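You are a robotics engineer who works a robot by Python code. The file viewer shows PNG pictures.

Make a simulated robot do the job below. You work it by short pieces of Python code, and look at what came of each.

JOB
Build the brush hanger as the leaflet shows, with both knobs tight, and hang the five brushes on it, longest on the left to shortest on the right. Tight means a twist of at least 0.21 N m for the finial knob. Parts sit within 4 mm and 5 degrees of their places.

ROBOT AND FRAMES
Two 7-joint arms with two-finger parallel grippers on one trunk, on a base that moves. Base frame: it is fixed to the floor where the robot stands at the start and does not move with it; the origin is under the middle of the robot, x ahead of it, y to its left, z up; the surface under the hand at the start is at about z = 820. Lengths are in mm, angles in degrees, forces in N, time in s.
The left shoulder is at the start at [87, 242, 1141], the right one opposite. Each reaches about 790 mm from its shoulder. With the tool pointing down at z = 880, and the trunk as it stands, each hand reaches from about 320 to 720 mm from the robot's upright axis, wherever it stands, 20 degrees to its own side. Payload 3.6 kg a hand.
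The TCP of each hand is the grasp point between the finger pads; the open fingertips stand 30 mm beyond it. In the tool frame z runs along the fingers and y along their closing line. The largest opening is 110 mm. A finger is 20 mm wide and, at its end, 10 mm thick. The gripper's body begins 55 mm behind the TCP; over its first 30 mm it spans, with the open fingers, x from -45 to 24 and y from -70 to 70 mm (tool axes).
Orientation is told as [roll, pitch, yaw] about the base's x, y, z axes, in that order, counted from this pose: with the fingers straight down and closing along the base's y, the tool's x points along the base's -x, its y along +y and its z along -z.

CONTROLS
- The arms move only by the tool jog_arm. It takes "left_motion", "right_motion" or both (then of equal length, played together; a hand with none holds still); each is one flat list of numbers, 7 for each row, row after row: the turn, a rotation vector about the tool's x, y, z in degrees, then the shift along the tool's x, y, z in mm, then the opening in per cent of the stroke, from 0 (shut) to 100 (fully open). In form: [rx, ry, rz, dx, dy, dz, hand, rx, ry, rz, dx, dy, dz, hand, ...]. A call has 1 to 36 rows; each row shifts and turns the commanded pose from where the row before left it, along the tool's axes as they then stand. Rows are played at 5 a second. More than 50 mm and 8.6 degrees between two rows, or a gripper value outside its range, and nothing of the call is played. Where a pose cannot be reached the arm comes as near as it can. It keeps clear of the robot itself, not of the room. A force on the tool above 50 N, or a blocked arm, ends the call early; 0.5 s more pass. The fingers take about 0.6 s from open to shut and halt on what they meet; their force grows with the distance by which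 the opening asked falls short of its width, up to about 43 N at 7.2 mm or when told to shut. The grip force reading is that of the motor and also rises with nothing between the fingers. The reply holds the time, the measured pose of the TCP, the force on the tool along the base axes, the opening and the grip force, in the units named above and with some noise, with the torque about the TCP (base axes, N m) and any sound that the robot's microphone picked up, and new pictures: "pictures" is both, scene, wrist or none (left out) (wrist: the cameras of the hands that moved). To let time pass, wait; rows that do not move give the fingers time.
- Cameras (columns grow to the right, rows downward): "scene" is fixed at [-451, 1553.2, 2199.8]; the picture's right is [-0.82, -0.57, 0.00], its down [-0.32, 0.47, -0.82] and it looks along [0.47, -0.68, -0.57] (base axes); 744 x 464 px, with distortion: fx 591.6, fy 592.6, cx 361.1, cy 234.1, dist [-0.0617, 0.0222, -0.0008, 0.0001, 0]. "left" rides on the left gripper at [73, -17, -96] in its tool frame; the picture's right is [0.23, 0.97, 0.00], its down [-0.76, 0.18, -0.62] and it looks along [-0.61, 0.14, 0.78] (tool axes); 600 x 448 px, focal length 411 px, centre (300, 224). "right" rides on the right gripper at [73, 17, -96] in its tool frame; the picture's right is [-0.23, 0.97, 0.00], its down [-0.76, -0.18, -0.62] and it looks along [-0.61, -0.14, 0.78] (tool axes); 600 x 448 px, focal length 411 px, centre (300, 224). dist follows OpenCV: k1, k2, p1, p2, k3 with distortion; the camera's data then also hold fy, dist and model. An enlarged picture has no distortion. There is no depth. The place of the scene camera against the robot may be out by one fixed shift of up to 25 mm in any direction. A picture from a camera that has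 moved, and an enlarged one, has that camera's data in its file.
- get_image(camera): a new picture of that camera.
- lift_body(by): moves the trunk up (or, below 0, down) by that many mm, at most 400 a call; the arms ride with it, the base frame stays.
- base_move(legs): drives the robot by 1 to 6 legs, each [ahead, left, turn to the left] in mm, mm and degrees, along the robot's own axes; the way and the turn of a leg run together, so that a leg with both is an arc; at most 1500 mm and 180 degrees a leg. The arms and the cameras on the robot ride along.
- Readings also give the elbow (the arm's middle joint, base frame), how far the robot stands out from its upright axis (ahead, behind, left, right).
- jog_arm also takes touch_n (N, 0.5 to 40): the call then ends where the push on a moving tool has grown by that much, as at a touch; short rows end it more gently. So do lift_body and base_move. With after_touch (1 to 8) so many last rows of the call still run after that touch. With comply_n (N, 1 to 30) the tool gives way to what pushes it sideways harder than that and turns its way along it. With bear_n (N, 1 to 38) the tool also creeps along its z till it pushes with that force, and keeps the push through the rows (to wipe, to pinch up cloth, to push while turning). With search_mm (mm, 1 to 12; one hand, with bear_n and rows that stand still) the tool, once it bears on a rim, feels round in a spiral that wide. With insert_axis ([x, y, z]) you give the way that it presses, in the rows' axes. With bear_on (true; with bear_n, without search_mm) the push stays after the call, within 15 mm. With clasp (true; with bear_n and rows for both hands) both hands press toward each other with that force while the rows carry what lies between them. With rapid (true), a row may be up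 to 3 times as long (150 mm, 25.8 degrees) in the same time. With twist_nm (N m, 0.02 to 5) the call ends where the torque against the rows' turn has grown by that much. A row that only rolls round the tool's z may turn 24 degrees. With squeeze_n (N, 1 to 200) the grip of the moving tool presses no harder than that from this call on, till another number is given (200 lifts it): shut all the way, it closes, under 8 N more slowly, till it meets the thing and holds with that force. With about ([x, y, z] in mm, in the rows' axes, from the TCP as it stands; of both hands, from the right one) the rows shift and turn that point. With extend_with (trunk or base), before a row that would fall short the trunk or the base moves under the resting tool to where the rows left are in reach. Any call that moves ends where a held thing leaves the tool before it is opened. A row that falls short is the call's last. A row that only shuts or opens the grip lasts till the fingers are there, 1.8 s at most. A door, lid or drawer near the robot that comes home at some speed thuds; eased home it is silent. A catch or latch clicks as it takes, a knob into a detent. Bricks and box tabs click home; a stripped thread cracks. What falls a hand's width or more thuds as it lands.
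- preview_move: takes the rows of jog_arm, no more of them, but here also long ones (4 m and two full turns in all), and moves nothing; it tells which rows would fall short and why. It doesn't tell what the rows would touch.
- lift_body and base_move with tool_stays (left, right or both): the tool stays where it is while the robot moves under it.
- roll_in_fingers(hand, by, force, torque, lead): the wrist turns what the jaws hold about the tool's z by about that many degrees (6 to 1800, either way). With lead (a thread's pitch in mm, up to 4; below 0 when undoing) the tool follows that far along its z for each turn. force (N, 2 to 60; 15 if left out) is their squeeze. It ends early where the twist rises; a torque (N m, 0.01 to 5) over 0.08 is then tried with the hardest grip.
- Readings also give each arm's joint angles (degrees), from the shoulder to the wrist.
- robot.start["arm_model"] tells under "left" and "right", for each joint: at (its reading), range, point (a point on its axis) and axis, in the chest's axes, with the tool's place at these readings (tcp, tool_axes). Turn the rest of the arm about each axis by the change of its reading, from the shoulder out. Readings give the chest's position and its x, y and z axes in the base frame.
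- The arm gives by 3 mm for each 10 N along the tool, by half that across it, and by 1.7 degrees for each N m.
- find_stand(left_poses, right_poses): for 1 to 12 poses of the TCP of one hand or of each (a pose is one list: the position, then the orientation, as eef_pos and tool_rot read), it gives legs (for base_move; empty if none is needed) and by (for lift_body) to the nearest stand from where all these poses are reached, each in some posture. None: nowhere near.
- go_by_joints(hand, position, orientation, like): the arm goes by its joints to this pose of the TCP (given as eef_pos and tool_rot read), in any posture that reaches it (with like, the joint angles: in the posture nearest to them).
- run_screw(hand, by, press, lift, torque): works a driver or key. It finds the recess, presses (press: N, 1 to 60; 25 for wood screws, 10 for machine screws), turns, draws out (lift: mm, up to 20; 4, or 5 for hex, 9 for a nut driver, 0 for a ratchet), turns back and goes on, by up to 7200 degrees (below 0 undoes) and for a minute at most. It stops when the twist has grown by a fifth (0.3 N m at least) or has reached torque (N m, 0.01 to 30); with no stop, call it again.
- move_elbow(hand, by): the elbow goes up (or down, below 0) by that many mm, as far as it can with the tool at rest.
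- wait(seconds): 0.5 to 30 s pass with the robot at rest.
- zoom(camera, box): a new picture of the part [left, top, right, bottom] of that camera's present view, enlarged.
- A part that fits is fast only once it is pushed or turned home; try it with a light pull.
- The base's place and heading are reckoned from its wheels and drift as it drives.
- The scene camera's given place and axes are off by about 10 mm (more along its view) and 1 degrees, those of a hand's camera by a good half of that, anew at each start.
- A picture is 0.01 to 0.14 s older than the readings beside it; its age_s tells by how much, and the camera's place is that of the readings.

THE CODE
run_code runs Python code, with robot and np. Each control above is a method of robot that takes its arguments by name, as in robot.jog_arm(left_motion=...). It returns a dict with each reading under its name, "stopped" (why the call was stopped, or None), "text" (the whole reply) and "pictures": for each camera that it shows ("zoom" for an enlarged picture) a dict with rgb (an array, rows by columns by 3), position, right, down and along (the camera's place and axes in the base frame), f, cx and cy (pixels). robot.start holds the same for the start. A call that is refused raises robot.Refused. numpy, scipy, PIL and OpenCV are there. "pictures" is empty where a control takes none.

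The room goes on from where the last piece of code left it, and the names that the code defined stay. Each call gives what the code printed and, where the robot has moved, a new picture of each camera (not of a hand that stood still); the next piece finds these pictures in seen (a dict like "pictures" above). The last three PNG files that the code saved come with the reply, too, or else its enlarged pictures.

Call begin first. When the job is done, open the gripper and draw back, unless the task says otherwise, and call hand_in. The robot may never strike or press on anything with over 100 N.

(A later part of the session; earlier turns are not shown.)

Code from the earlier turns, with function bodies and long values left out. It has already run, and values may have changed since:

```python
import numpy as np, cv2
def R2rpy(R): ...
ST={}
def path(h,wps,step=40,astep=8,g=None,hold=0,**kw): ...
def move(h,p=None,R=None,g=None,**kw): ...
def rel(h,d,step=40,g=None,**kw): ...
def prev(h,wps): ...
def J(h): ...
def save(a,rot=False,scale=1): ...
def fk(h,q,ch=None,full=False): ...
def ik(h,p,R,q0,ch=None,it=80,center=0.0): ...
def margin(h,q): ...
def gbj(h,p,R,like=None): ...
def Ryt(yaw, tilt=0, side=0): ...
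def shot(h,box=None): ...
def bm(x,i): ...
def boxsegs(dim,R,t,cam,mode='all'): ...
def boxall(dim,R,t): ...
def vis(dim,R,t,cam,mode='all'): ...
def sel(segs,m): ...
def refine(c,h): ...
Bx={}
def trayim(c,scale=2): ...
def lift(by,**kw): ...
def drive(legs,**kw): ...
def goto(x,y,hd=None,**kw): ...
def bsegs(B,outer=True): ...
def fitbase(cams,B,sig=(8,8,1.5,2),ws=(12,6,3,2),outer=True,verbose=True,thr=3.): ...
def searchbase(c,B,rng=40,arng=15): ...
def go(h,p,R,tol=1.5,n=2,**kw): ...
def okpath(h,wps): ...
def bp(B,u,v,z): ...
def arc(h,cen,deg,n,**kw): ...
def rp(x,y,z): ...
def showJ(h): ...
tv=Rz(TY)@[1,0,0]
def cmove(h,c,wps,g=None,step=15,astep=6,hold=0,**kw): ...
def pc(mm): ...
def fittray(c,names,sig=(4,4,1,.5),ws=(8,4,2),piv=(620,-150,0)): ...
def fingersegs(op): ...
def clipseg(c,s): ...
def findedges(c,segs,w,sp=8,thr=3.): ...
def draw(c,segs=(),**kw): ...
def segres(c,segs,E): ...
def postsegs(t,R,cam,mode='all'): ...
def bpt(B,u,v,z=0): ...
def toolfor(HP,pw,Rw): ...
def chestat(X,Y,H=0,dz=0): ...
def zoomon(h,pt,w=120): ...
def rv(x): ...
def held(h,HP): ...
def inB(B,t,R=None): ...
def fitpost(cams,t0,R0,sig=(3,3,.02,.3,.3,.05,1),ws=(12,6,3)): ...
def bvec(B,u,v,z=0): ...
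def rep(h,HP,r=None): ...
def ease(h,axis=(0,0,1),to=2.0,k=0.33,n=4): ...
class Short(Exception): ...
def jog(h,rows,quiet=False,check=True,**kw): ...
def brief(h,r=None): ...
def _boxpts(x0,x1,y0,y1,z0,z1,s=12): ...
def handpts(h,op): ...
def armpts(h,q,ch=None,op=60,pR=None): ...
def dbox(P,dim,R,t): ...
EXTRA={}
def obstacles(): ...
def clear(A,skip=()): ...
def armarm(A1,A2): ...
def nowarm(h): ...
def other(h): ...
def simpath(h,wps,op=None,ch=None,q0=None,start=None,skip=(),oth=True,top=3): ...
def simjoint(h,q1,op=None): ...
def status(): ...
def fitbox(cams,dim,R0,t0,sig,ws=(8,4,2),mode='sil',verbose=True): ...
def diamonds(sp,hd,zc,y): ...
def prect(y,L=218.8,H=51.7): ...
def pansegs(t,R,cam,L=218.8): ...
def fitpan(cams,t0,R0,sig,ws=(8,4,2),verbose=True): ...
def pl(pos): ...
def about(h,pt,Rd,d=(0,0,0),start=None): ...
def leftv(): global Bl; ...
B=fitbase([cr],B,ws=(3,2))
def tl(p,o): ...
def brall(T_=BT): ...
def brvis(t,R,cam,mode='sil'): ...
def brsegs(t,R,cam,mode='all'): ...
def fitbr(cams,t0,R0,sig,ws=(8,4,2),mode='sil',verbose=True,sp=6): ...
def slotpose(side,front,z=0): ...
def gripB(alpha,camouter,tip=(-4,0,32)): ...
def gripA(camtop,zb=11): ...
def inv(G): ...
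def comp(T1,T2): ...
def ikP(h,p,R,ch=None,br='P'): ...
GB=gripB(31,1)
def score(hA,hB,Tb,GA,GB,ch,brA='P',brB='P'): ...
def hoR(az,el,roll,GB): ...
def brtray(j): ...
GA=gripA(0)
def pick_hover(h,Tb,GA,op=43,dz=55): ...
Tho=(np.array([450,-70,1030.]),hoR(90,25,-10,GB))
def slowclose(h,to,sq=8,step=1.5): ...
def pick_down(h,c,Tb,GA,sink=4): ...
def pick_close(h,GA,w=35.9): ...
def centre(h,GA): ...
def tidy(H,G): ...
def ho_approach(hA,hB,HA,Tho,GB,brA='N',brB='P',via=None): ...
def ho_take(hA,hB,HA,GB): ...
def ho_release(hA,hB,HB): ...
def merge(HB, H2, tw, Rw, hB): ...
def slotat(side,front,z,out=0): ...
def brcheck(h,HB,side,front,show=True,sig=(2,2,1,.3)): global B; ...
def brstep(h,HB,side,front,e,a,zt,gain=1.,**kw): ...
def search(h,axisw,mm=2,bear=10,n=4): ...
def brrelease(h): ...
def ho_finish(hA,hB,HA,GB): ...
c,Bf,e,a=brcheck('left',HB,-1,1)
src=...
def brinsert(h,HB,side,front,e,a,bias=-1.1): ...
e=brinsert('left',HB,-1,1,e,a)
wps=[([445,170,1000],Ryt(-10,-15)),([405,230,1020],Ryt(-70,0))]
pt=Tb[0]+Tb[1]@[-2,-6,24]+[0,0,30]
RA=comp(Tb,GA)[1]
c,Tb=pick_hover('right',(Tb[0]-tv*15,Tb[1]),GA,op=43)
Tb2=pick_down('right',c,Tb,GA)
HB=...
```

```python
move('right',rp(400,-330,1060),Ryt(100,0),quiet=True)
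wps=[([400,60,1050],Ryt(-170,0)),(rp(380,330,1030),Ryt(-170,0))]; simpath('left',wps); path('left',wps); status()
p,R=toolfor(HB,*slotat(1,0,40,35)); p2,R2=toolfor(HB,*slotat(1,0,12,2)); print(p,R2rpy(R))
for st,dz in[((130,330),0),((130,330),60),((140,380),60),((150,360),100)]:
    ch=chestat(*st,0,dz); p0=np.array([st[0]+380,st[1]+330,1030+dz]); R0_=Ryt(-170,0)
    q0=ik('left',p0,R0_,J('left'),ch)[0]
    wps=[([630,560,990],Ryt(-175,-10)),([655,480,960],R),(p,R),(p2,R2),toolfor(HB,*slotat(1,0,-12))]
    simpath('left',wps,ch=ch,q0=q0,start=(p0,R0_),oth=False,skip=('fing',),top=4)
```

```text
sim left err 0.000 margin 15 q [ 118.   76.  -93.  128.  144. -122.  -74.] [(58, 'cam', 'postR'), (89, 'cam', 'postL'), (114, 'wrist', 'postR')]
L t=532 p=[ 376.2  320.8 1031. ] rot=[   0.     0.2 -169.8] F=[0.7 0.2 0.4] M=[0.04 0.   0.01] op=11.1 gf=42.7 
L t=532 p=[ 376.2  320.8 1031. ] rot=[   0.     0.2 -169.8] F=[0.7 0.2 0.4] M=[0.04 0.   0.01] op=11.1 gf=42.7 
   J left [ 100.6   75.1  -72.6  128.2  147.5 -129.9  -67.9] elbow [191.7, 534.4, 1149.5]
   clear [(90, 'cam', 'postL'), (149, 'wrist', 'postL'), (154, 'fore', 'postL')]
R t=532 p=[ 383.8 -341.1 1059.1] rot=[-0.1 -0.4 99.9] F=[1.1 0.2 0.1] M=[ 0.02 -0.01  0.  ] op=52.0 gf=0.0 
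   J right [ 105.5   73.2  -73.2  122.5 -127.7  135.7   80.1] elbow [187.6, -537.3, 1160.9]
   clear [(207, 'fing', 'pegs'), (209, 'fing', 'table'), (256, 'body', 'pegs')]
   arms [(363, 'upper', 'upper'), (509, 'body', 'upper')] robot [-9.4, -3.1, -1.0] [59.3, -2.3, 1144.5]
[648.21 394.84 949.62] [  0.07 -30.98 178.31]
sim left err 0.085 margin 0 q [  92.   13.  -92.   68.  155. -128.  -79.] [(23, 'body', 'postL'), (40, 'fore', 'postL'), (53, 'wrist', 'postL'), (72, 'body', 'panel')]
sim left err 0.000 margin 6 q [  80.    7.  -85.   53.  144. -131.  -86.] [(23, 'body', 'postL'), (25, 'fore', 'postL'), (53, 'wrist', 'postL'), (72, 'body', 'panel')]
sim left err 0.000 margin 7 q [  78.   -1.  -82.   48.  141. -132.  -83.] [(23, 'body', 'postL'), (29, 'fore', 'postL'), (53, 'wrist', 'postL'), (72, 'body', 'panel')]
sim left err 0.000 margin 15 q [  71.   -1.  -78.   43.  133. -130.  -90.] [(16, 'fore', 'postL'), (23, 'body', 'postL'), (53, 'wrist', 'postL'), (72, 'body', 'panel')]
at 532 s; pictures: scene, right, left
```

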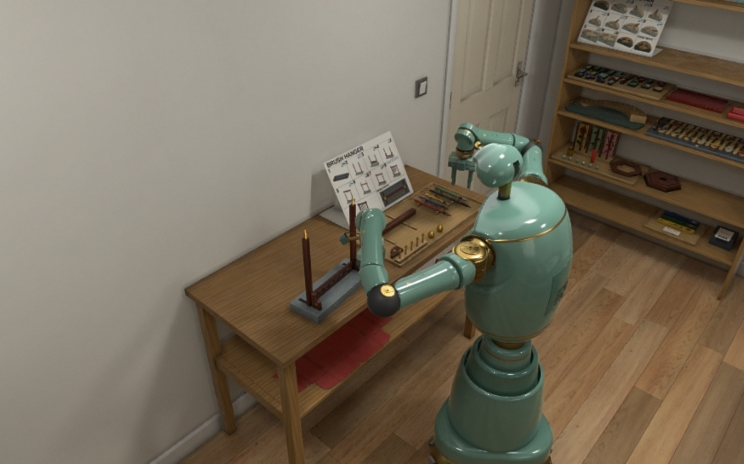

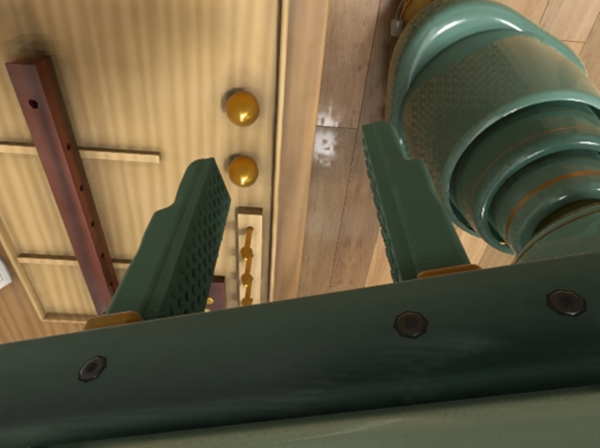

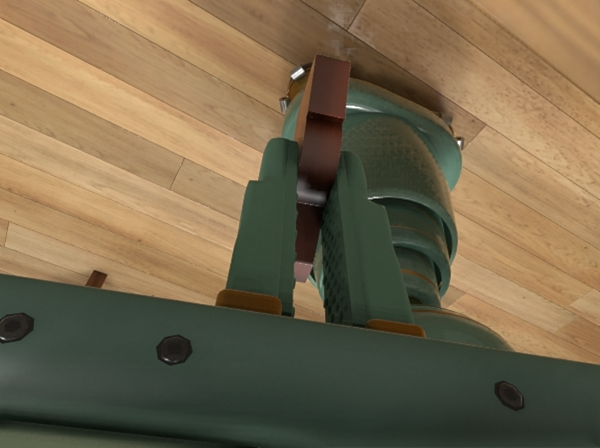

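```python
import inspect, os, glob
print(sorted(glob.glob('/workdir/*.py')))
for f in sorted(glob.glob('/workdir/h*.py'), key=lambda s:int(''.join(c for c in os.path.basename(s) if c.isdigit()) or 0))[:8]:
    print('#####',f); print(open(f).read())
```

```text
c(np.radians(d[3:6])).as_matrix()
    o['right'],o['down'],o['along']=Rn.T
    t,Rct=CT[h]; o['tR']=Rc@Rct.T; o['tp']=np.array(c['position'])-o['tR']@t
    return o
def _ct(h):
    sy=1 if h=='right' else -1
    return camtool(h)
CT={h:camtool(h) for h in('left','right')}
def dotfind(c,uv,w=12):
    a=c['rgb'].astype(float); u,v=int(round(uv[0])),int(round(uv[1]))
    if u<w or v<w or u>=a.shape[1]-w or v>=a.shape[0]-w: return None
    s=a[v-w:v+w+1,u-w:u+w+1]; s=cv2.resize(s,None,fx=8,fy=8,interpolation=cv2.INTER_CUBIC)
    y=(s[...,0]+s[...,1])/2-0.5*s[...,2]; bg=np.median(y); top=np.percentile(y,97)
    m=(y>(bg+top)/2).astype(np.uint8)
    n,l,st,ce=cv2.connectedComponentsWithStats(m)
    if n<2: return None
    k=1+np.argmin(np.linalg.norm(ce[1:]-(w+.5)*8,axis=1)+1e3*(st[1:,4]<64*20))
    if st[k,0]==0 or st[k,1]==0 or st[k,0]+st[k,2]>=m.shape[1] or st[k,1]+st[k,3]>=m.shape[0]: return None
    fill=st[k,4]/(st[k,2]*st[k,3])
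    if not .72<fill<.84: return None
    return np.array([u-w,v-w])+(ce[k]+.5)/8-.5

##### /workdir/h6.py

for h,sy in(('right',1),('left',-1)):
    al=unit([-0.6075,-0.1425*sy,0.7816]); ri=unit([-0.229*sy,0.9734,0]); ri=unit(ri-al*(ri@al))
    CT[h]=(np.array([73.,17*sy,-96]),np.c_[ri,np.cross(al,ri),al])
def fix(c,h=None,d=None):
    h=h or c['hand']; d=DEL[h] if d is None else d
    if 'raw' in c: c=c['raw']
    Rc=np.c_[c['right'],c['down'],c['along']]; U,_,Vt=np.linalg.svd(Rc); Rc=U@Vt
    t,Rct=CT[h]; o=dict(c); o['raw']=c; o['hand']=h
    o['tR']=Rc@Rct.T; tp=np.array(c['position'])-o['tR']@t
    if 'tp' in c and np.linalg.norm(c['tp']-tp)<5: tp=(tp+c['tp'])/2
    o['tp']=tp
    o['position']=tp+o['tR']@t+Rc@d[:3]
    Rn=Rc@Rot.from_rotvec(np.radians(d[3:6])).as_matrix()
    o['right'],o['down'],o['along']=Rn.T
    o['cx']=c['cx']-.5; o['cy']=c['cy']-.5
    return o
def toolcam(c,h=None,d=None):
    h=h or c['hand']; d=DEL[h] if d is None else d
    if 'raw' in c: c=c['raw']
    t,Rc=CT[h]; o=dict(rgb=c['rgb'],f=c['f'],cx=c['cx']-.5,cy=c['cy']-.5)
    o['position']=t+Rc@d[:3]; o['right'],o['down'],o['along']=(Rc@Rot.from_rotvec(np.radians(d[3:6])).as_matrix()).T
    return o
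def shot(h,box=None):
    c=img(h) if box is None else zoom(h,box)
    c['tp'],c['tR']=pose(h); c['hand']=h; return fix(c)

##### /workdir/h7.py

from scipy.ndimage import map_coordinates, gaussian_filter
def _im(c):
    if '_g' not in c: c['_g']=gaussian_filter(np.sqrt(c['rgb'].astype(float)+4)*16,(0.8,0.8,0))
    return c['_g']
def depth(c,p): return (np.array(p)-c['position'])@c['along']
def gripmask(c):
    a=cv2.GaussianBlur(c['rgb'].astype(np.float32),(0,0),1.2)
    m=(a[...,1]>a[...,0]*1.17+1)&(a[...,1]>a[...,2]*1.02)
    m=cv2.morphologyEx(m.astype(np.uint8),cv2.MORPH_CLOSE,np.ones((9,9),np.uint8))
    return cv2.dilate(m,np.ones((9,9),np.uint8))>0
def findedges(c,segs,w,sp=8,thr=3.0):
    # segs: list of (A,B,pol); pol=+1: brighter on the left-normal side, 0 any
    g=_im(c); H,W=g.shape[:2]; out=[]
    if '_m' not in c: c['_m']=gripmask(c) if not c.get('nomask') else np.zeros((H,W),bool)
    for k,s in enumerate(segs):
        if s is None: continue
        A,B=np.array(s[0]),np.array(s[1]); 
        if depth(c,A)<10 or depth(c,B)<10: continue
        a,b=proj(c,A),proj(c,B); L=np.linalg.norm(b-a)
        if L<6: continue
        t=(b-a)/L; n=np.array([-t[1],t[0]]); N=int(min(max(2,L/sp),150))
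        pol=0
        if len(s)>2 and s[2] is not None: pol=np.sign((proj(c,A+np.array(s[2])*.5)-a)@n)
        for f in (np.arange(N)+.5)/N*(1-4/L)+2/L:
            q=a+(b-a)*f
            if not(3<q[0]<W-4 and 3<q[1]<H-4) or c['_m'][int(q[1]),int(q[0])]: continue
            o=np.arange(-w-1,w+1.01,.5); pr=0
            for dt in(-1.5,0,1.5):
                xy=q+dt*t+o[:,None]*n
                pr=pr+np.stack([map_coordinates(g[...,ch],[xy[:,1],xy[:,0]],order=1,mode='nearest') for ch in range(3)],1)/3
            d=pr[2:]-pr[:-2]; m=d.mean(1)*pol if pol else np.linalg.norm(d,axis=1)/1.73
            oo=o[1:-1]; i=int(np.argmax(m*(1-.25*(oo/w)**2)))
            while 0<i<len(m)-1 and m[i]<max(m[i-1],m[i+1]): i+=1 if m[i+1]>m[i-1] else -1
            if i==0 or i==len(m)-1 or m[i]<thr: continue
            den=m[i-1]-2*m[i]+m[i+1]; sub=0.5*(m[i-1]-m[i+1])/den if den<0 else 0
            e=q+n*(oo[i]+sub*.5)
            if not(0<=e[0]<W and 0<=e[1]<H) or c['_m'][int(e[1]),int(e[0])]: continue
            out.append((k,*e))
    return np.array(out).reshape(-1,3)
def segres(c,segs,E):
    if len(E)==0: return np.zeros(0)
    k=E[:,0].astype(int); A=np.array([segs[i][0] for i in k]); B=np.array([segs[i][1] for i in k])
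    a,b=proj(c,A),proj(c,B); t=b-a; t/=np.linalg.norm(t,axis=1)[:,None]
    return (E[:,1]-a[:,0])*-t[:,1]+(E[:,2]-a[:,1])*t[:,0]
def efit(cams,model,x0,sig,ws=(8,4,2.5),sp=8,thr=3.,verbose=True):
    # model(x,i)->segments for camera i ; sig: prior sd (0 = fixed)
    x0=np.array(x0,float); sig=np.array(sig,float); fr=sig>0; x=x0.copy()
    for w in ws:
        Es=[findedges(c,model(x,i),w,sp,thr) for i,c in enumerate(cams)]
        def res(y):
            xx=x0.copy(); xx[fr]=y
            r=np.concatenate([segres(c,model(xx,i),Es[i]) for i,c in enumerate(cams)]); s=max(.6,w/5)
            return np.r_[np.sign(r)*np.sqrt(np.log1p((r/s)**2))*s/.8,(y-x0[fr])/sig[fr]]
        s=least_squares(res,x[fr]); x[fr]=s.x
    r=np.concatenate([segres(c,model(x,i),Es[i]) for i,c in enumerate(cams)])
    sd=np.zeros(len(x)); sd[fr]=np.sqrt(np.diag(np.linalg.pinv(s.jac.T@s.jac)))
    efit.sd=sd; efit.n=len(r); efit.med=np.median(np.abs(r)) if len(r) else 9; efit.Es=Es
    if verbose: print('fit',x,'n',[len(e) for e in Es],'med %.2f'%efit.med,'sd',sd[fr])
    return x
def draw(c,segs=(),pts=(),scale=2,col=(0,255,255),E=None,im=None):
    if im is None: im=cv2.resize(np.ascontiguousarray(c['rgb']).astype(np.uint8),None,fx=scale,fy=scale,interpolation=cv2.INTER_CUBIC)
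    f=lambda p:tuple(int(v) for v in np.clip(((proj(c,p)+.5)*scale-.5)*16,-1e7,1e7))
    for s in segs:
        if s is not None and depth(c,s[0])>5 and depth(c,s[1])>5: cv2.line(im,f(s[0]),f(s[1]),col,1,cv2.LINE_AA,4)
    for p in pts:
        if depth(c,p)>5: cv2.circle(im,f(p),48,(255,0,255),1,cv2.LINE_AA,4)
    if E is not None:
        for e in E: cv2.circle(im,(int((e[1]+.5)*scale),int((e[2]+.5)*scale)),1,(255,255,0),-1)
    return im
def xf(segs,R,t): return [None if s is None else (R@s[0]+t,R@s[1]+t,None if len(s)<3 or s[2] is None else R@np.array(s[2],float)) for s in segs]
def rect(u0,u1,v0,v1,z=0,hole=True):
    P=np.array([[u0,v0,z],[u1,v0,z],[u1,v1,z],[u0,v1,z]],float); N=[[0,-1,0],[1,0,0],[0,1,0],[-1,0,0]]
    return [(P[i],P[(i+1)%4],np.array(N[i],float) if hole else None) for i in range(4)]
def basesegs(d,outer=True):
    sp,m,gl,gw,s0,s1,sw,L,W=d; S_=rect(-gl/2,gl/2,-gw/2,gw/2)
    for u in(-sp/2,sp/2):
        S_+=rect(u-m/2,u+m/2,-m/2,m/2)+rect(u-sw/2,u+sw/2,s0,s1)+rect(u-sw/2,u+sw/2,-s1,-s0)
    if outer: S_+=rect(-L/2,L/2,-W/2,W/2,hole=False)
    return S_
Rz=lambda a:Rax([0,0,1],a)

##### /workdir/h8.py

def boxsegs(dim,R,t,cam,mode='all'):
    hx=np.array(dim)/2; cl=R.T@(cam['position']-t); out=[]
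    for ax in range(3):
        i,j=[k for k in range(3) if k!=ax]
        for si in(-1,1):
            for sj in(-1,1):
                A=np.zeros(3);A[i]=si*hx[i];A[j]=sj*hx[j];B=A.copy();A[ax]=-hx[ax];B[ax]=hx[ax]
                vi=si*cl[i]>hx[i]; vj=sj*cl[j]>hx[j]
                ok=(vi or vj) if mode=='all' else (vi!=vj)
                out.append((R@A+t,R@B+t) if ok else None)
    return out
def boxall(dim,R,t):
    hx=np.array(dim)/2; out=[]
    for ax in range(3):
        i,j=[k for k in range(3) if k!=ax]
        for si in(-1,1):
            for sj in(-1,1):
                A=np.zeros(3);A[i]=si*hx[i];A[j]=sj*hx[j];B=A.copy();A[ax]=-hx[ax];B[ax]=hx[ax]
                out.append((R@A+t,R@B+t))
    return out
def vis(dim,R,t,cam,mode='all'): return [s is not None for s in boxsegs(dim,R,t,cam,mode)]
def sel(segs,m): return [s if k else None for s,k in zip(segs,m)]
at 532 s; pictures: none, as the robot has not moved
```

```python
fs=sorted(glob.glob('/workdir/h*.py'), key=lambda s:int(''.join(c for c in os.path.basename(s) if c.isdigit()) or 0))
print([(os.path.basename(f),os.path.getsize(f)) for f in fs])
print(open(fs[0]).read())
```

```text
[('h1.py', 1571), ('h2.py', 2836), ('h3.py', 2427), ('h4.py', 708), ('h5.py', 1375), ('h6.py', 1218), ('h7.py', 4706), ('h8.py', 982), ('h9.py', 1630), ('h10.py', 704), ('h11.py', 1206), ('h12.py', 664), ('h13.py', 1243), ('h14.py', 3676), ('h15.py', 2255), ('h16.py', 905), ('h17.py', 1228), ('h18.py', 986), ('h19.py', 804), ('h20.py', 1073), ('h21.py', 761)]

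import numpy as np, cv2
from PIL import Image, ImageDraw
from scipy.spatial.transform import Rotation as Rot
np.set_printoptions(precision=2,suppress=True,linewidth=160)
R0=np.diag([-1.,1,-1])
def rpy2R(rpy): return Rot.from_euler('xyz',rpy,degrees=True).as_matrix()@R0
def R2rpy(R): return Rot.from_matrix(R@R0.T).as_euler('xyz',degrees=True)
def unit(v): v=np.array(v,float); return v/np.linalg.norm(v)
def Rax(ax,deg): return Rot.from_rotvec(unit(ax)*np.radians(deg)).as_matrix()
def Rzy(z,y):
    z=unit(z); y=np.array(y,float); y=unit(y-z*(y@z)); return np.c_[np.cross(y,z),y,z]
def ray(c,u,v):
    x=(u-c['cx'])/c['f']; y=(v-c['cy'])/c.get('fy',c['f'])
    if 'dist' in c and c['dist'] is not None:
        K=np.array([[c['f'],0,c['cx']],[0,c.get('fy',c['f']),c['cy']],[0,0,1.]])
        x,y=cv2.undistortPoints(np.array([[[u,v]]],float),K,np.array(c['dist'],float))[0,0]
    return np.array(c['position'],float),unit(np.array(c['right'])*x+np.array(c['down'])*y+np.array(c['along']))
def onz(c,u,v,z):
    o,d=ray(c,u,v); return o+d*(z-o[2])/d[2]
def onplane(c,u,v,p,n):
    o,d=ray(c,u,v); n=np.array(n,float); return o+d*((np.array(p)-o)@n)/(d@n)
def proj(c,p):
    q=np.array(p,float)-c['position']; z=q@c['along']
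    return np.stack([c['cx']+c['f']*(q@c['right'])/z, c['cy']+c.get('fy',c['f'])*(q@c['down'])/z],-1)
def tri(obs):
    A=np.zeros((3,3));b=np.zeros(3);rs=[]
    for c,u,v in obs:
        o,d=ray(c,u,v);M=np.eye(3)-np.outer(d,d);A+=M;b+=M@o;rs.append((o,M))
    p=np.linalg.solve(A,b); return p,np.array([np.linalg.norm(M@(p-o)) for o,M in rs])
at 532 s; pictures: none, as the robot has not moved
```

```python
import types
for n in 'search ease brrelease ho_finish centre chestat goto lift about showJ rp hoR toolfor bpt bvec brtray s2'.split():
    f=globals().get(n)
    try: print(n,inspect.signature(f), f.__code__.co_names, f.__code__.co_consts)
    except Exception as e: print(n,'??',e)
print(HB, GB, B, EXTRA.keys(), Bx.keys())
status()
```

```text
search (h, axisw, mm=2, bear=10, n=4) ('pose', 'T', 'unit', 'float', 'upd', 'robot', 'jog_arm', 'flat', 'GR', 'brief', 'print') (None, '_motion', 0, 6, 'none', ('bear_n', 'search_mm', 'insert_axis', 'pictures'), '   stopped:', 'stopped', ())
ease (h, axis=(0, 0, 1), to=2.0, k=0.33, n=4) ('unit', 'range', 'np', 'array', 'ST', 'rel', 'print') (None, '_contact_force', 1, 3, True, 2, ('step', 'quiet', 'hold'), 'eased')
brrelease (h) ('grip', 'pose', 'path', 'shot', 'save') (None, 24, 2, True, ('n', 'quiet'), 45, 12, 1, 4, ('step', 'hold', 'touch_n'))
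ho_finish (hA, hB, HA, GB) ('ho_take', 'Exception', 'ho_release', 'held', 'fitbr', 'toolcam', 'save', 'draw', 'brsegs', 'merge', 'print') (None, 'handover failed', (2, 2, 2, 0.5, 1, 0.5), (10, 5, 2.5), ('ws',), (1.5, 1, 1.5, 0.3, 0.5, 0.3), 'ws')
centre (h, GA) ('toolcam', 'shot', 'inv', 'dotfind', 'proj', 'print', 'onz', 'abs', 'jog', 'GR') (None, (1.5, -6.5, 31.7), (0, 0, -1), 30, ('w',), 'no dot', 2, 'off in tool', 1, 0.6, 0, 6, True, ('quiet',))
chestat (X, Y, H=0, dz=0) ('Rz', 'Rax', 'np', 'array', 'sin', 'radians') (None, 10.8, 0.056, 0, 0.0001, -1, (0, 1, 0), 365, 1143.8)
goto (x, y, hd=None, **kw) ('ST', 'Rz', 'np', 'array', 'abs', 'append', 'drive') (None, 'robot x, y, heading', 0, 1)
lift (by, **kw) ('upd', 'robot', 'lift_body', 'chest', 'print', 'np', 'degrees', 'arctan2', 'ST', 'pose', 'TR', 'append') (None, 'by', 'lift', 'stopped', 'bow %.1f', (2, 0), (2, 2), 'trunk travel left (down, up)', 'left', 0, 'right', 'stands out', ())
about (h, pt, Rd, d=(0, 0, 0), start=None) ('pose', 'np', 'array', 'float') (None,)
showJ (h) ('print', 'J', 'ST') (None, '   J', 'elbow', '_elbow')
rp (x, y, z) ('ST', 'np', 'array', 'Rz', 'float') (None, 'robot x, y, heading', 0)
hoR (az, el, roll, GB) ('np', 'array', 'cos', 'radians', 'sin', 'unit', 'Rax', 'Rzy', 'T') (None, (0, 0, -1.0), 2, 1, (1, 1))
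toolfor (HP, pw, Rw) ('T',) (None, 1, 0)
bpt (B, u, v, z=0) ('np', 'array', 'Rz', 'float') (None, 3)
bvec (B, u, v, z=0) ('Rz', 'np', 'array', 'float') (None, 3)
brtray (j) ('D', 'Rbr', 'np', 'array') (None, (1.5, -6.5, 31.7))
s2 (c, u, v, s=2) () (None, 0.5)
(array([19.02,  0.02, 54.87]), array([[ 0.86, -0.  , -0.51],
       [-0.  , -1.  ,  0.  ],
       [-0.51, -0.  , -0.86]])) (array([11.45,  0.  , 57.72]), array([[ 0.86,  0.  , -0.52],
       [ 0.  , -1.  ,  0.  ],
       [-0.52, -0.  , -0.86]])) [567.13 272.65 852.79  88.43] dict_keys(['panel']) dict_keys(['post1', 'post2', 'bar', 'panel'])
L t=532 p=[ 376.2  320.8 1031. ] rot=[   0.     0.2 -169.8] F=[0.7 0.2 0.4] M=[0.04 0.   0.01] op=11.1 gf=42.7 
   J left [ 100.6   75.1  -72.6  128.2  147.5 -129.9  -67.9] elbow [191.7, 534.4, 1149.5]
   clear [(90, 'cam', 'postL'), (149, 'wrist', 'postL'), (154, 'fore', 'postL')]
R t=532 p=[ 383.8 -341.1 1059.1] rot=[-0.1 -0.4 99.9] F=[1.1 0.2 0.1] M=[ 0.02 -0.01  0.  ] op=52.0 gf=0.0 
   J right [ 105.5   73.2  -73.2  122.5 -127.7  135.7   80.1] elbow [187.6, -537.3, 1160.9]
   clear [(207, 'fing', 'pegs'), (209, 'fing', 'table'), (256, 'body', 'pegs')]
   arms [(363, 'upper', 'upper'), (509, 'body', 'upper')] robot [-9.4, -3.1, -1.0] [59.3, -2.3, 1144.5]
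at 532 s; pictures: none, as the robot has not moved
```

```python
pF,RF=toolfor(HB,*slotat(1,0,0,0)); print(pF,R2rpy(RF),RF[:,2])
for X,Y in[(130,330),(130,280),(130,380),(150,330)]:
  for dz in(0,60):
    ch=chestat(X,Y,0,dz); q=ikP('left',pF,RF,ch,'N')
    if q is not None: print(X,Y,dz,np.round(q),round(margin('left',q)),clear(armpts('left',q,ch,12,(pF,RF)),skip=('fing',))[:3])
for p,R in [((420,400,1030),Ryt(0,0)),((420,400,1030),RF),((400,450,1050),RF),((450,520,1030),RF),((380,450,1030),Ryt(0,0)),((376,321,1031),Ryt(-170,0)),((400,500,1030),Ryt(-90,0))]:
    q=ikP('left',np.array(p,float),R,None,'N')
    print(p,R2rpy(R),None if q is None else (np.round(q),round(margin('left',q))))
    if q is not None: simjoint('left',q)
```

```text
[613.23 395.8  909.62] [  0.07 -30.98 178.31] [-0.51  0.01 -0.86]
130 330 0 [ 102.   12. -106.   68.  -97.  116.   13.] 35 [(23, 'body', 'postL'), (40, 'fore', 'postL'), (53, 'wrist', 'postL')]
130 330 60 [  91.    7. -107.   55. -101.  116.    6.] 30 [(23, 'body', 'postL'), (27, 'fore', 'postL'), (53, 'wrist', 'postL')]
130 280 0 [ 103.   19. -107.   74.  -98.  117.   10.] 40 [(23, 'body', 'postL'), (36, 'fore', 'postL'), (53, 'wrist', 'postL')]
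130 280 60 [  92.   14. -107.   61. -102.  115.    4.] 37 [(23, 'body', 'postL'), (25, 'fore', 'postL'), (53, 'wrist', 'postL')]
130 380 0 [ 101.    3. -105.   60.  -97.  118.   13.] 26 [(23, 'body', 'postL'), (42, 'fore', 'postL'), (53, 'wrist', 'postL')]
130 380 60 [  90.   -3. -106.   44. -102.  118.    4.] 20 [(23, 'body', 'postL'), (26, 'fore', 'postL'), (53, 'wrist', 'postL')]
150 330 0 [ 102.   14. -105.   75.  -97.  114.   18.] 37 [(23, 'body', 'postL'), (48, 'fore', 'postL'), (53, 'wrist', 'postL')]
150 330 60 [  91.   10. -106.   63. -101.  113.   12.] 33 [(23, 'body', 'postL'), (37, 'fore', 'postL'), (53, 'wrist', 'postL')]
(420, 400, 1030) [0. 0. 0.] (array([ 103.,   78.,  -77.,  112., -131.,  130.,  168.]), 4)
simjoint [(47, 'cam', 'postL'), (59, 'body', 'postL'), (69, 'fing', 'postR'), (71, 'fing', 'postL')] [ 375.79  191.37 1030.  ] [ 571.75  400.   1265.5 ]
(420, 400, 1030) [  0.07 -30.98 178.31] (array([ 134.,   59., -127.,   90., -117.,  143.,  -32.]), 20)
simjoint [(-12, 'cam', 'postL'), (-7, 'fing', 'postR'), (0, 'fore', 'postL'), (4, 'wrist', 'postL')] [ 375.79  172.47 1019.26] [ 610.97  400.   1207.73]
(400, 450, 1050) [  0.07 -30.98 178.31] (array([ 144.,   63., -137.,   88., -124.,  150.,  -45.]), 10)
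simjoint [(-4, 'cam', 'postL'), (15, 'fing', 'postR'), (29, 'fore', 'postL'), (30, 'wrist', 'postL')] [ 375.79  199.63 1031.29] [ 610.52  450.   1215.03]
(450, 520, 1030) [  0.07 -30.98 178.31] (array([ 132.,   55., -138.,   62., -125.,  146.,  -63.]), 9)
simjoint [(-37, 'wrist', 'postL'), (-20, 'cam', 'postL'), (-13, 'fore', 'postL'), (-8, 'body', 'postL')] [375.79 260.84 994.95] [ 661.56  520.   1172.8 ]
(380, 450, 1030) [0. 0. 0.] (array([  99.,   89.,  -73.,  115., -131.,  131.,  160.]), 12)
simjoint [(45, 'cam', 'postL'), (54, 'body', 'postL'), (54, 'fing', 'postL'), (90, 'fing', 'postR')] [ 375.79  230.59 1030.  ] [ 564.66  450.   1265.72]
(376, 321, 1031) [   0.    0. -170.] (array([ 117.,   76.,  -91.,  128., -120.,  123.,   21.]), 16)
simjoint [(60, 'cam', 'postL'), (61, 'fing', 'postR'), (93, 'body', 'postR'), (98, 'body', 'postL')] [ 371.21  133.29 1031.  ] [ 546.85  321.   1257.77]
(400, 500, 1030) [  0.   0. -90.] (array([ 106.,   88.,  -81.,  103., -134.,  131.,   59.]), 30)
simjoint [(28, 'cam', 'postL'), (35, 'body', 'postL'), (36, 'fing', 'postL'), (83, 'wrist', 'postL')] [ 375.79  269.42 1030.  ] [ 580.49  500.   1268.94]
at 532 s; pictures: none, as the robot has not moved
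```

```python
goto(-130,-3)
p=rp(400,340,1031); R=Ryt(-170,0); q=ikP('left',p,R,None,'N'); print(np.round(q)); simjoint('left',q)
gbj('left',p,R,q)
p=rp(450,290,1000)
simpath('left',[(p,RF)])
print(prev('left',[(p,RF)]))
```

```text
drive [-133.8, -5.5, -1.0] None t 533.4
[ 118.   74.  -93.  123. -121.  122.   19.]
simjoint [(123, 'fing', 'postR'), (161, 'fing', 'postL'), (170, 'cam', 'postL'), (186, 'body', 'postR')] [ 251.59  138.32 1031.  ] [ 430.9   327.47 1256.91]
Traceback (most recent call last):
  File "code108", line 3, in <module>
    gbj('left',p,R,q)
    ~~~^^^^^^^^^^^^^^
Refused: it found no way there; nothing moved
at 533 s; pictures: scene, right, left
```

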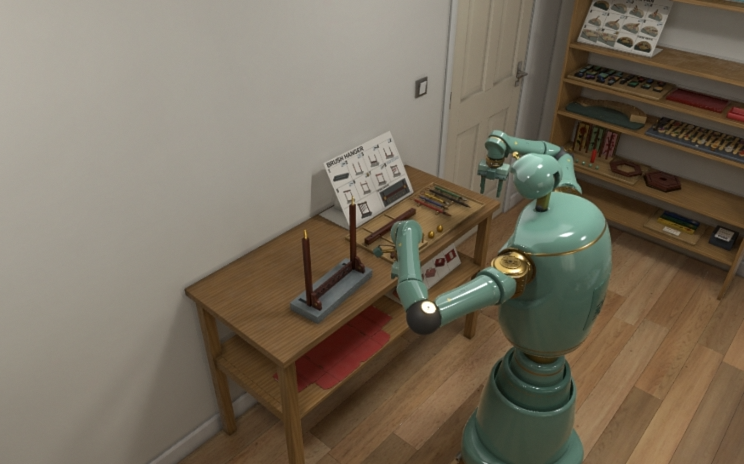

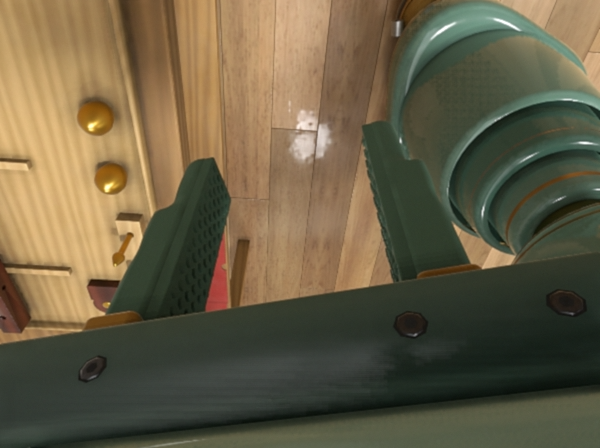

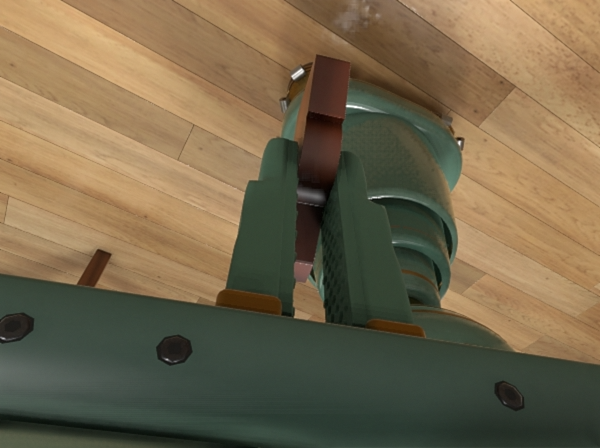

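```python
def viaq(h,qm):
    p,R=fk(h,qm); simjoint(h,qm); return gbj(h,p,R,qm)
q0=J('left'); p=rp(450,290,1000); q1=ikP('left',p,RF,None,'N'); print(np.round(q1),margin('left',q1))
for f in np.linspace(0,1,7):
    qq=q0+(q1-q0)*f; print(np.round(qq),np.round(fk('left',qq)[0]),clear(armpts('left',qq,None,12))[:2])
```

```text
[ 120.   46. -115.   91. -104.  130.   -7.] 32.33304325335604
[ 101.   75.  -73.  128.  148. -130.  -68.] [ 252.  320. 1032.] [(211, 'cam', 'postL'), (255, 'fing', 'table')]
[104.  70. -80. 122. 106. -87. -58.] [ 380.  275. 1051.] [(165, 'cam', 'postL'), (179, 'fing', 'postR')]
[107.  65. -87. 116.  64. -43. -47.] [ 478.  226. 1135.] [(68, 'fing', 'postR'), (118, 'cam', 'postL')]
[110.  60. -94. 109.  22.   0. -37.] [ 467.  148. 1196.] [(60, 'fing', 'postR'), (101, 'body', 'postR')]
[ 114.   55. -101.  103.  -20.   43.  -27.] [ 391.   99. 1140.] [(82, 'cam', 'postR'), (124, 'body', 'postR')]
[ 117.   51. -108.   97.  -62.   87.  -17.] [ 337.  160. 1031.] [(90, 'cam', 'postR'), (146, 'fore', 'postL')]
[ 120.   46. -115.   91. -104.  130.   -7.] [ 321.  277. 1000.] [(127, 'cam', 'postL'), (127, 'fore', 'postR')]
at 533 s; pictures: none, as the robot has not moved
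```

```python
goto(-180,-5)
p=rp(450,290,1000); q1=ikP('left',p,RF,None,'N'); q0=J('left')
viaq('left',q0+(q1-q0)*0.58)
simjoint('left',q1); gbj('left',p,RF,q1); status()
```

```text
drive [-181.3, 0.7, -0.8] None t 534.8
simjoint [(87, 'fing', 'postR'), (138, 'cam', 'postR'), (145, 'body', 'postR'), (150, 'cam', 'postL')] [ 207.4   117.66 1029.58] [ 441.04  319.62 1195.78]
Traceback (most recent call last):
  File "code110", line 3, in <module>
    viaq('left',q0+(q1-q0)*0.58)
    ~~~~^^^^^^^^^^^^^^^^^^^^^^^^
  File "code109", line 2, in viaq
    p,R=fk(h,qm); simjoint(h,qm); return gbj(h,p,R,qm)
                                         ~~~^^^^^^^^^^
Refused: it found no way there; nothing moved
at 535 s; pictures: scene, right, left
```

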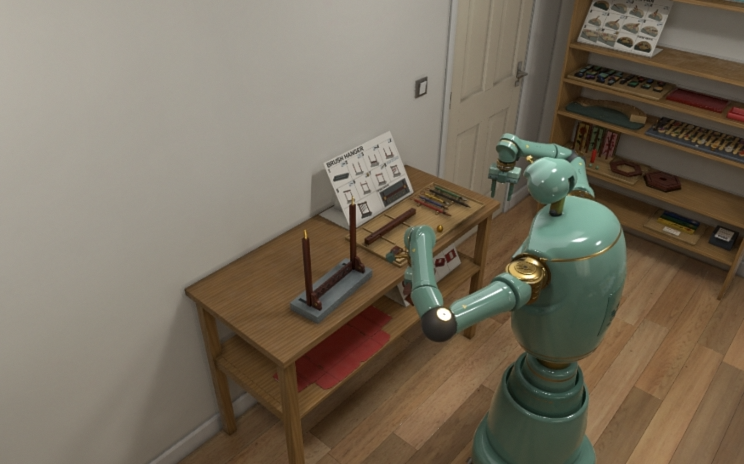

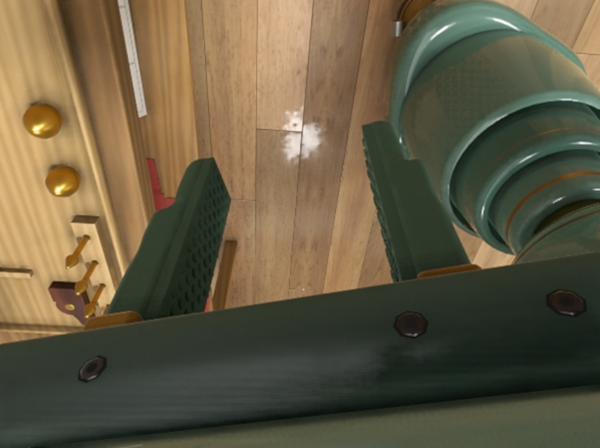

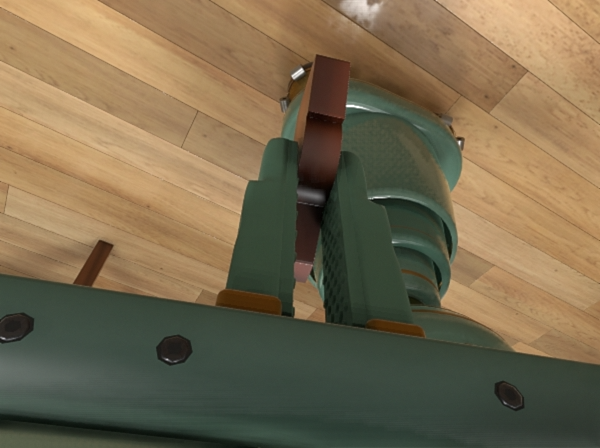

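```python
q0=J('left')
qa=q0+(q1-q0)*0.33; pa,Ra=fk('left',qa); print(pa,R2rpy(Ra)); simpath('left',[(pa,Ra)]); move('left',pa,Ra); showJ('left')
q0=J('left')
for f in np.linspace(0,1,7):
    qq=q0+(q1-q0)*f; print(np.round(qq),np.round(fk('left',qq)[0]),clear(armpts('left',qq,None,12))[:2])
try: gbj('left',rp(450,290,1000),RF,q1)
except robot.Refused as e: print(e)
```

```text
[ 431.48  229.46 1132.69] [  69.13   14.82 -120.47]
sim left err 0.000 margin 18 q [ 83.  62. -57. 116.  69. -55. -55.] [(109, 'fing', 'postR'), (161, 'cam', 'postL'), (169, 'body', 'postR')]
L t=537 p=[ 428.4  228.5 1133.8] rot=[  68.9   14.9 -120.6] F=[-0.6  0.  -0.2] M=[0.01 0.02 0.  ] op=11.1 gf=43.6 
   J left [ 81.1  61.8 -54.2 116.8  69.6 -57.1 -55.2] elbow [80.4, 502.3, 1100.3]
[ 81.  62. -54. 117.  70. -57. -55.] [ 428.  228. 1134.] [(111, 'fing', 'postR'), (164, 'cam', 'postL')]
[ 88.  59. -64. 113.  41. -26. -47.] [ 445.  183. 1198.] [(82, 'fing', 'postR'), (149, 'body', 'postR')]
[ 94.  57. -74. 108.  12.   5. -39.] [ 410.  124. 1218.] [(128, 'fing', 'postR'), (136, 'body', 'postR')]
[101.  55. -85. 104. -17.  37. -31.] [ 352.   83. 1170.] [(125, 'cam', 'postR'), (161, 'body', 'postR')]
[107.  52. -95. 100. -46.  68. -23.] [ 305.  102. 1079.] [(127, 'cam', 'postR'), (184, 'body', 'postR')]
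[ 114.   50. -105.   96.  -75.   99.  -15.] [ 282.  185. 1009.] [(139, 'cam', 'postR'), (177, 'fore', 'postR')]
[ 121.   47. -115.   92. -104.  131.   -7.] [ 272.  284. 1000.] [(163, 'cam', 'postL'), (167, 'fore', 'postL')]
it found no way there; nothing moved
at 537 s; pictures: scene, left
```

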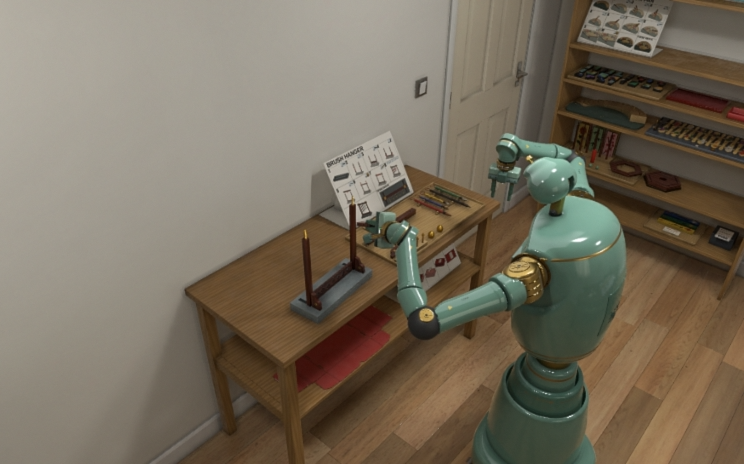

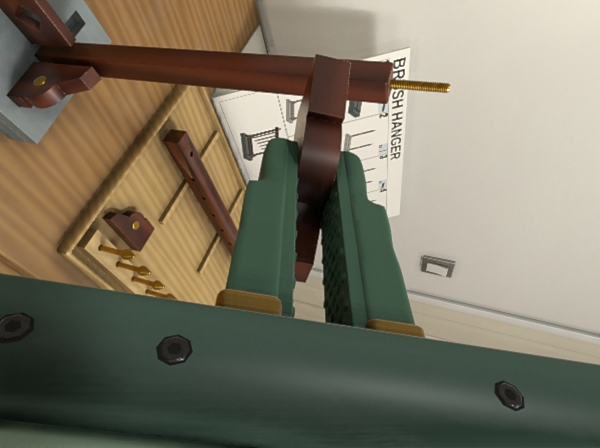

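```python
qs=J('left')
for f in(0.5,0.75,1.0):
    qq=qs+(q1-qs)*f
    try: viaq('left',qq)
    except robot.Refused as e: print(f,e); break
status()
```

```text
simjoint [(82, 'fing', 'postR'), (125, 'cam', 'postR'), (134, 'body', 'postR'), (153, 'cam', 'postL')] [ 351.99   82.87 1134.15] [ 445.76  227.79 1219.26]
0.5 it found no way there; nothing moved
L t=537 p=[ 428.4  228.5 1133.8] rot=[  68.9   14.9 -120.6] F=[-0.6  0.  -0.2] M=[0.01 0.02 0.  ] op=11.1 gf=43.6 
   J left [ 81.1  61.8 -54.2 116.8  69.6 -57.1 -55.2] elbow [80.4, 502.3, 1100.3]
   clear [(111, 'fing', 'postR'), (164, 'cam', 'postL'), (172, 'body', 'postR')]
R t=537 p=[ 213.5 -340.8 1059.1] rot=[ 0.1 -0.4 99.9] F=[-0.4  1.3 -0.1] M=[0.01 0.01 0.02] op=52.0 gf=0.0 
   J right [ 105.5   73.1  -73.3  122.5 -127.7  135.8   80. ] elbow [19.8, -535.3, 1159.1]
   clear [(239, 'fing', 'table'), (280, 'fing', 'pegs'), (300, 'body', 'table')]
   arms [(363, 'upper', 'upper'), (494, 'body', 'body')] robot [-181.1, 0.7, -0.8] [-110.0, -1.9, 1144.4]
at 537 s; pictures: scene
```

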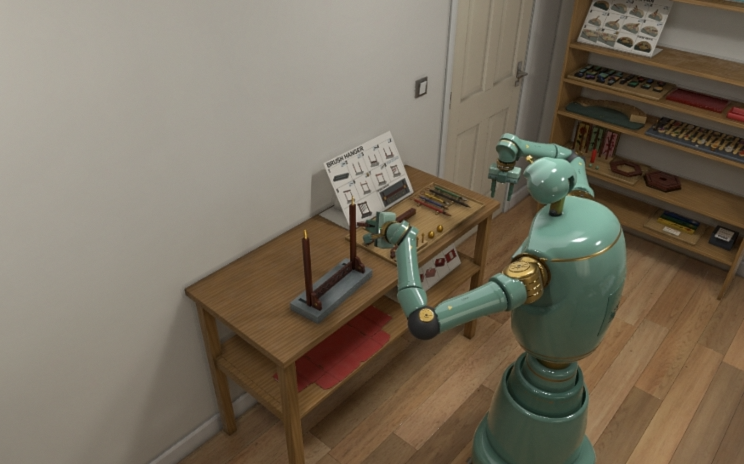

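```python
qs=J('left')
wps=[fk('left',qs+(q1-qs)*f) for f in np.linspace(0,0.5,9)[1:]]
simpath('left',wps)
try: path('left',wps); showJ('left')
except Short as e: print(e)
```

```text
sim left err 0.000 margin 28 q [103.  55. -87. 104. -14.  37. -34.] [(83, 'fing', 'postR'), (125, 'cam', 'postR'), (134, 'body', 'postR')]
L t=541 p=[ 355.5   81.5 1169.8] rot=[  89.3   32.6 -172. ] F=[ 0.4 -0.5  0.4] M=[-0.02  0.03  0.03] op=11.1 gf=42.9 
   J left [ 126.7   50.5 -119.9  103.6   20.5   41.   -64.2] elbow [114.2, 465.4, 1227.3]
at 541 s; pictures: scene, left
```

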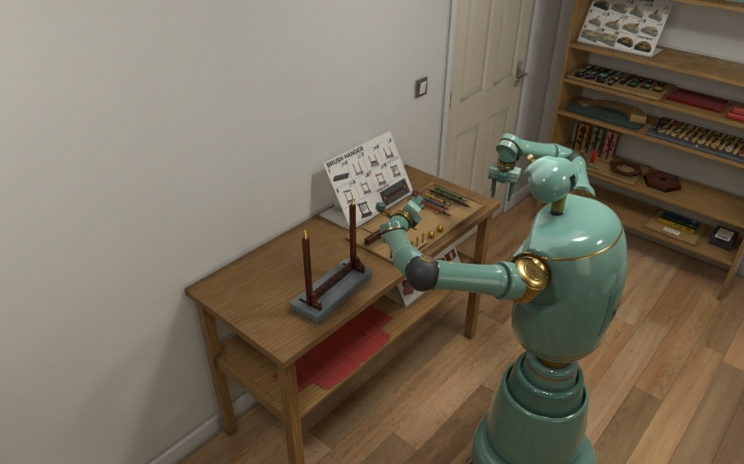

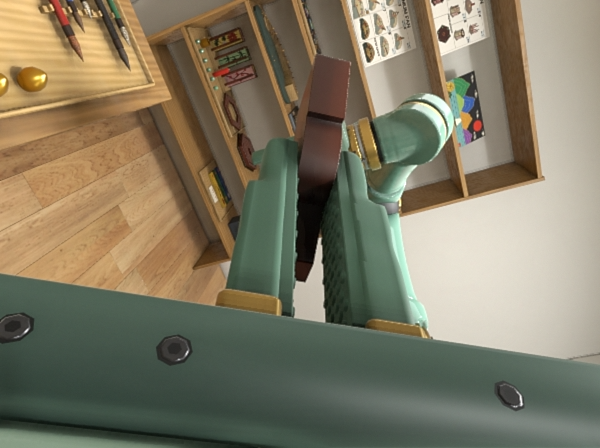

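```python
qs=J('left')
wps=[fk('left',qs+(q1-qs)*f) for f in np.linspace(0,1,7)[1:]]; wps[-1]=(rp(450,290,1000),RF)
simpath('left',wps); path('left',wps); showJ('left')
def simdrive(x,y):
    X,Y,H=ST['robot x, y, heading']; best={}
    for f in np.linspace(0,1,15):
        d=np.array([x-X,y-Y,0])*f
        for h in('left','right'):
            A={k:(P+d,r) for k,(P,r) in nowarm(h).items()}
            for dd,k,n in clear(A)[:3]: best[(h,k,n)]=min(best.get((h,k,n),999),dd)
    o=sorted((d,*k) for k,d in best.items())[:3]; print('simdrive',o); return o[0][0]
if simdrive(-150,330)>40: goto(-150,330)
simdrive(130,330); status()
```

```text
sim left err 0.000 margin 32 q [ 120.   47. -115.   91. -104.  130.   -7.] [(125, 'cam', 'postR'), (163, 'cam', 'postL'), (166, 'fore', 'postL')]
L t=545 p=[272.9 285.3 999.6] rot=[  0.4 -30.9 178.2] F=[-0.5 -0.3 -0.6] M=[ 0.02 -0.03  0.  ] op=11.1 gf=42.8 
   J left [ 128.2   44.1 -127.1   91.4  -93.4  121.6   -6.1] elbow [137.2, 438.6, 1234.9]
simdrive [(128, 'left', 'fore', 'postL'), (130, 'left', 'cam', 'postL'), (131, 'left', 'wrist', 'postL')]
drive [-149.2, 338.3, -0.7] None t 547.7
simdrive [(93, 'right', 'body', 'postR'), (106, 'right', 'wrist', 'postR'), (121, 'right', 'fore', 'postR')]
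L t=548 p=[303.4 625.6 998.5] rot=[  0.6 -31.  178. ] F=[-0.4  0.6 -0.1] M=[ 0.01 -0.04  0.05] op=11.1 gf=43.1 
   J left [ 128.2   44.1 -127.    91.4  -93.3  121.5   -6.1] elbow [164.0, 778.2, 1235.8]
   clear [(207, 'cam', 'table'), (222, 'fore', 'postL'), (223, 'wrist', 'postL')]
R t=548 p=[ 241.9    0.8 1058.7] rot=[ 0.1 -0.4 99.9] F=[ 0.5 -0.7  0. ] M=[0.   0.03 0.01] op=52.0 gf=0.1 
   J right [ 107.4   73.3  -75.5  122.5 -126.7  134.6   80.7] elbow [47.4, -195.3, 1161.3]
   clear [(232, 'fing', 'pegs'), (245, 'fing', 'table'), (274, 'body', 'pegs')]
   arms [(363, 'upper', 'upper'), (518, 'body', 'body')] robot [-149.2, 338.3, -0.7] [-82.0, 341.2, 1144.3]
at 548 s; pictures: scene, right, left
```

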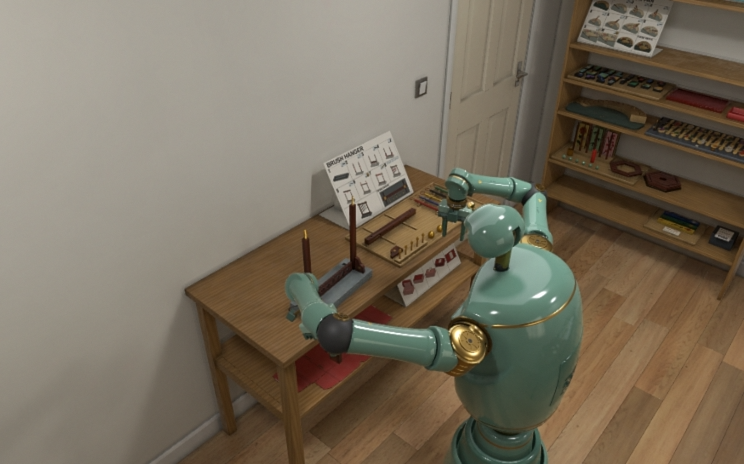

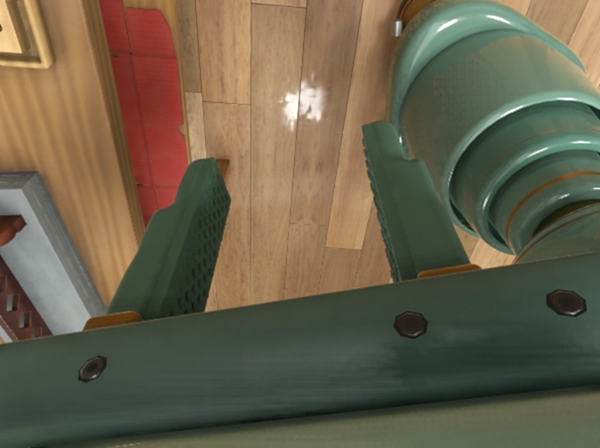

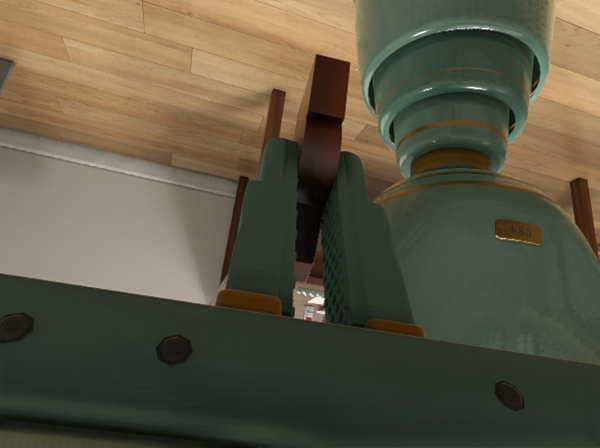

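```python
goto(135,335)
wps=[((630,560,990),RF),((660,490,965),RF)]
simpath('left',wps+[toolfor(HB,*slotat(1,0,40,35)),toolfor(HB,*slotat(1,0,12,2))],top=5)
path('left',wps,step=25,touch_n=8); status()
c=shot('left'); t,R=comp((c['tp'],c['tR']),HB); save(draw(c,bsegs(B)+brsegs(t,R,c)))
```

```text
drive [140.6, 337.9, -0.8] None t 551.8
sim left err 0.000 margin 31 q [ 104.   13. -106.   72.  -95.  115.   16.] [(12, 'fing', 'postL'), (19, 'fing', 'panel'), (25, 'body', 'postL'), (38, 'fing', 'slab'), (55, 'fore', 'postL')]
L t=559 p=[659.2 488.9 967. ] rot=[  0.2 -30.8 178.1] F=[-0.2 -0.2 -0.8] M=[ 0.04  0.02 -0.05] op=11.1 gf=43.4 
L t=559 p=[659.2 488.9 967. ] rot=[  0.2 -30.8 178.1] F=[-0.2 -0.2 -0.8] M=[ 0.04  0.02 -0.05] op=11.1 gf=43.4 
   J left [ 115.2   19.  -119.8   66.8  -88.4  120.3   -2.9] elbow [529.9, 652.3, 1200.3]
   clear [(73, 'body', 'postL'), (87, 'fing', 'postL'), (96, 'fing', 'slab')]
R t=559 p=[ 530.7   -2.9 1059.3] rot=[ 0.1 -0.4 99.8] F=[-0.6  0.2  0.7] M=[0.   0.04 0.  ] op=52.0 gf=0.1 
   J right [ 107.4   73.3  -75.5  122.5 -126.7  134.6   80.7] elbow [333.9, -198.2, 1163.9]
   clear [(89, 'body', 'postR'), (99, 'wrist', 'postR'), (117, 'fore', 'postR')]
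   arms [(363, 'upper', 'upper'), (396, 'body', 'body')] robot [140.4, 337.9, -0.8] [206.6, 336.3, 1144.0]
at 559 s; pictures: scene, right, left, im0087.png
```

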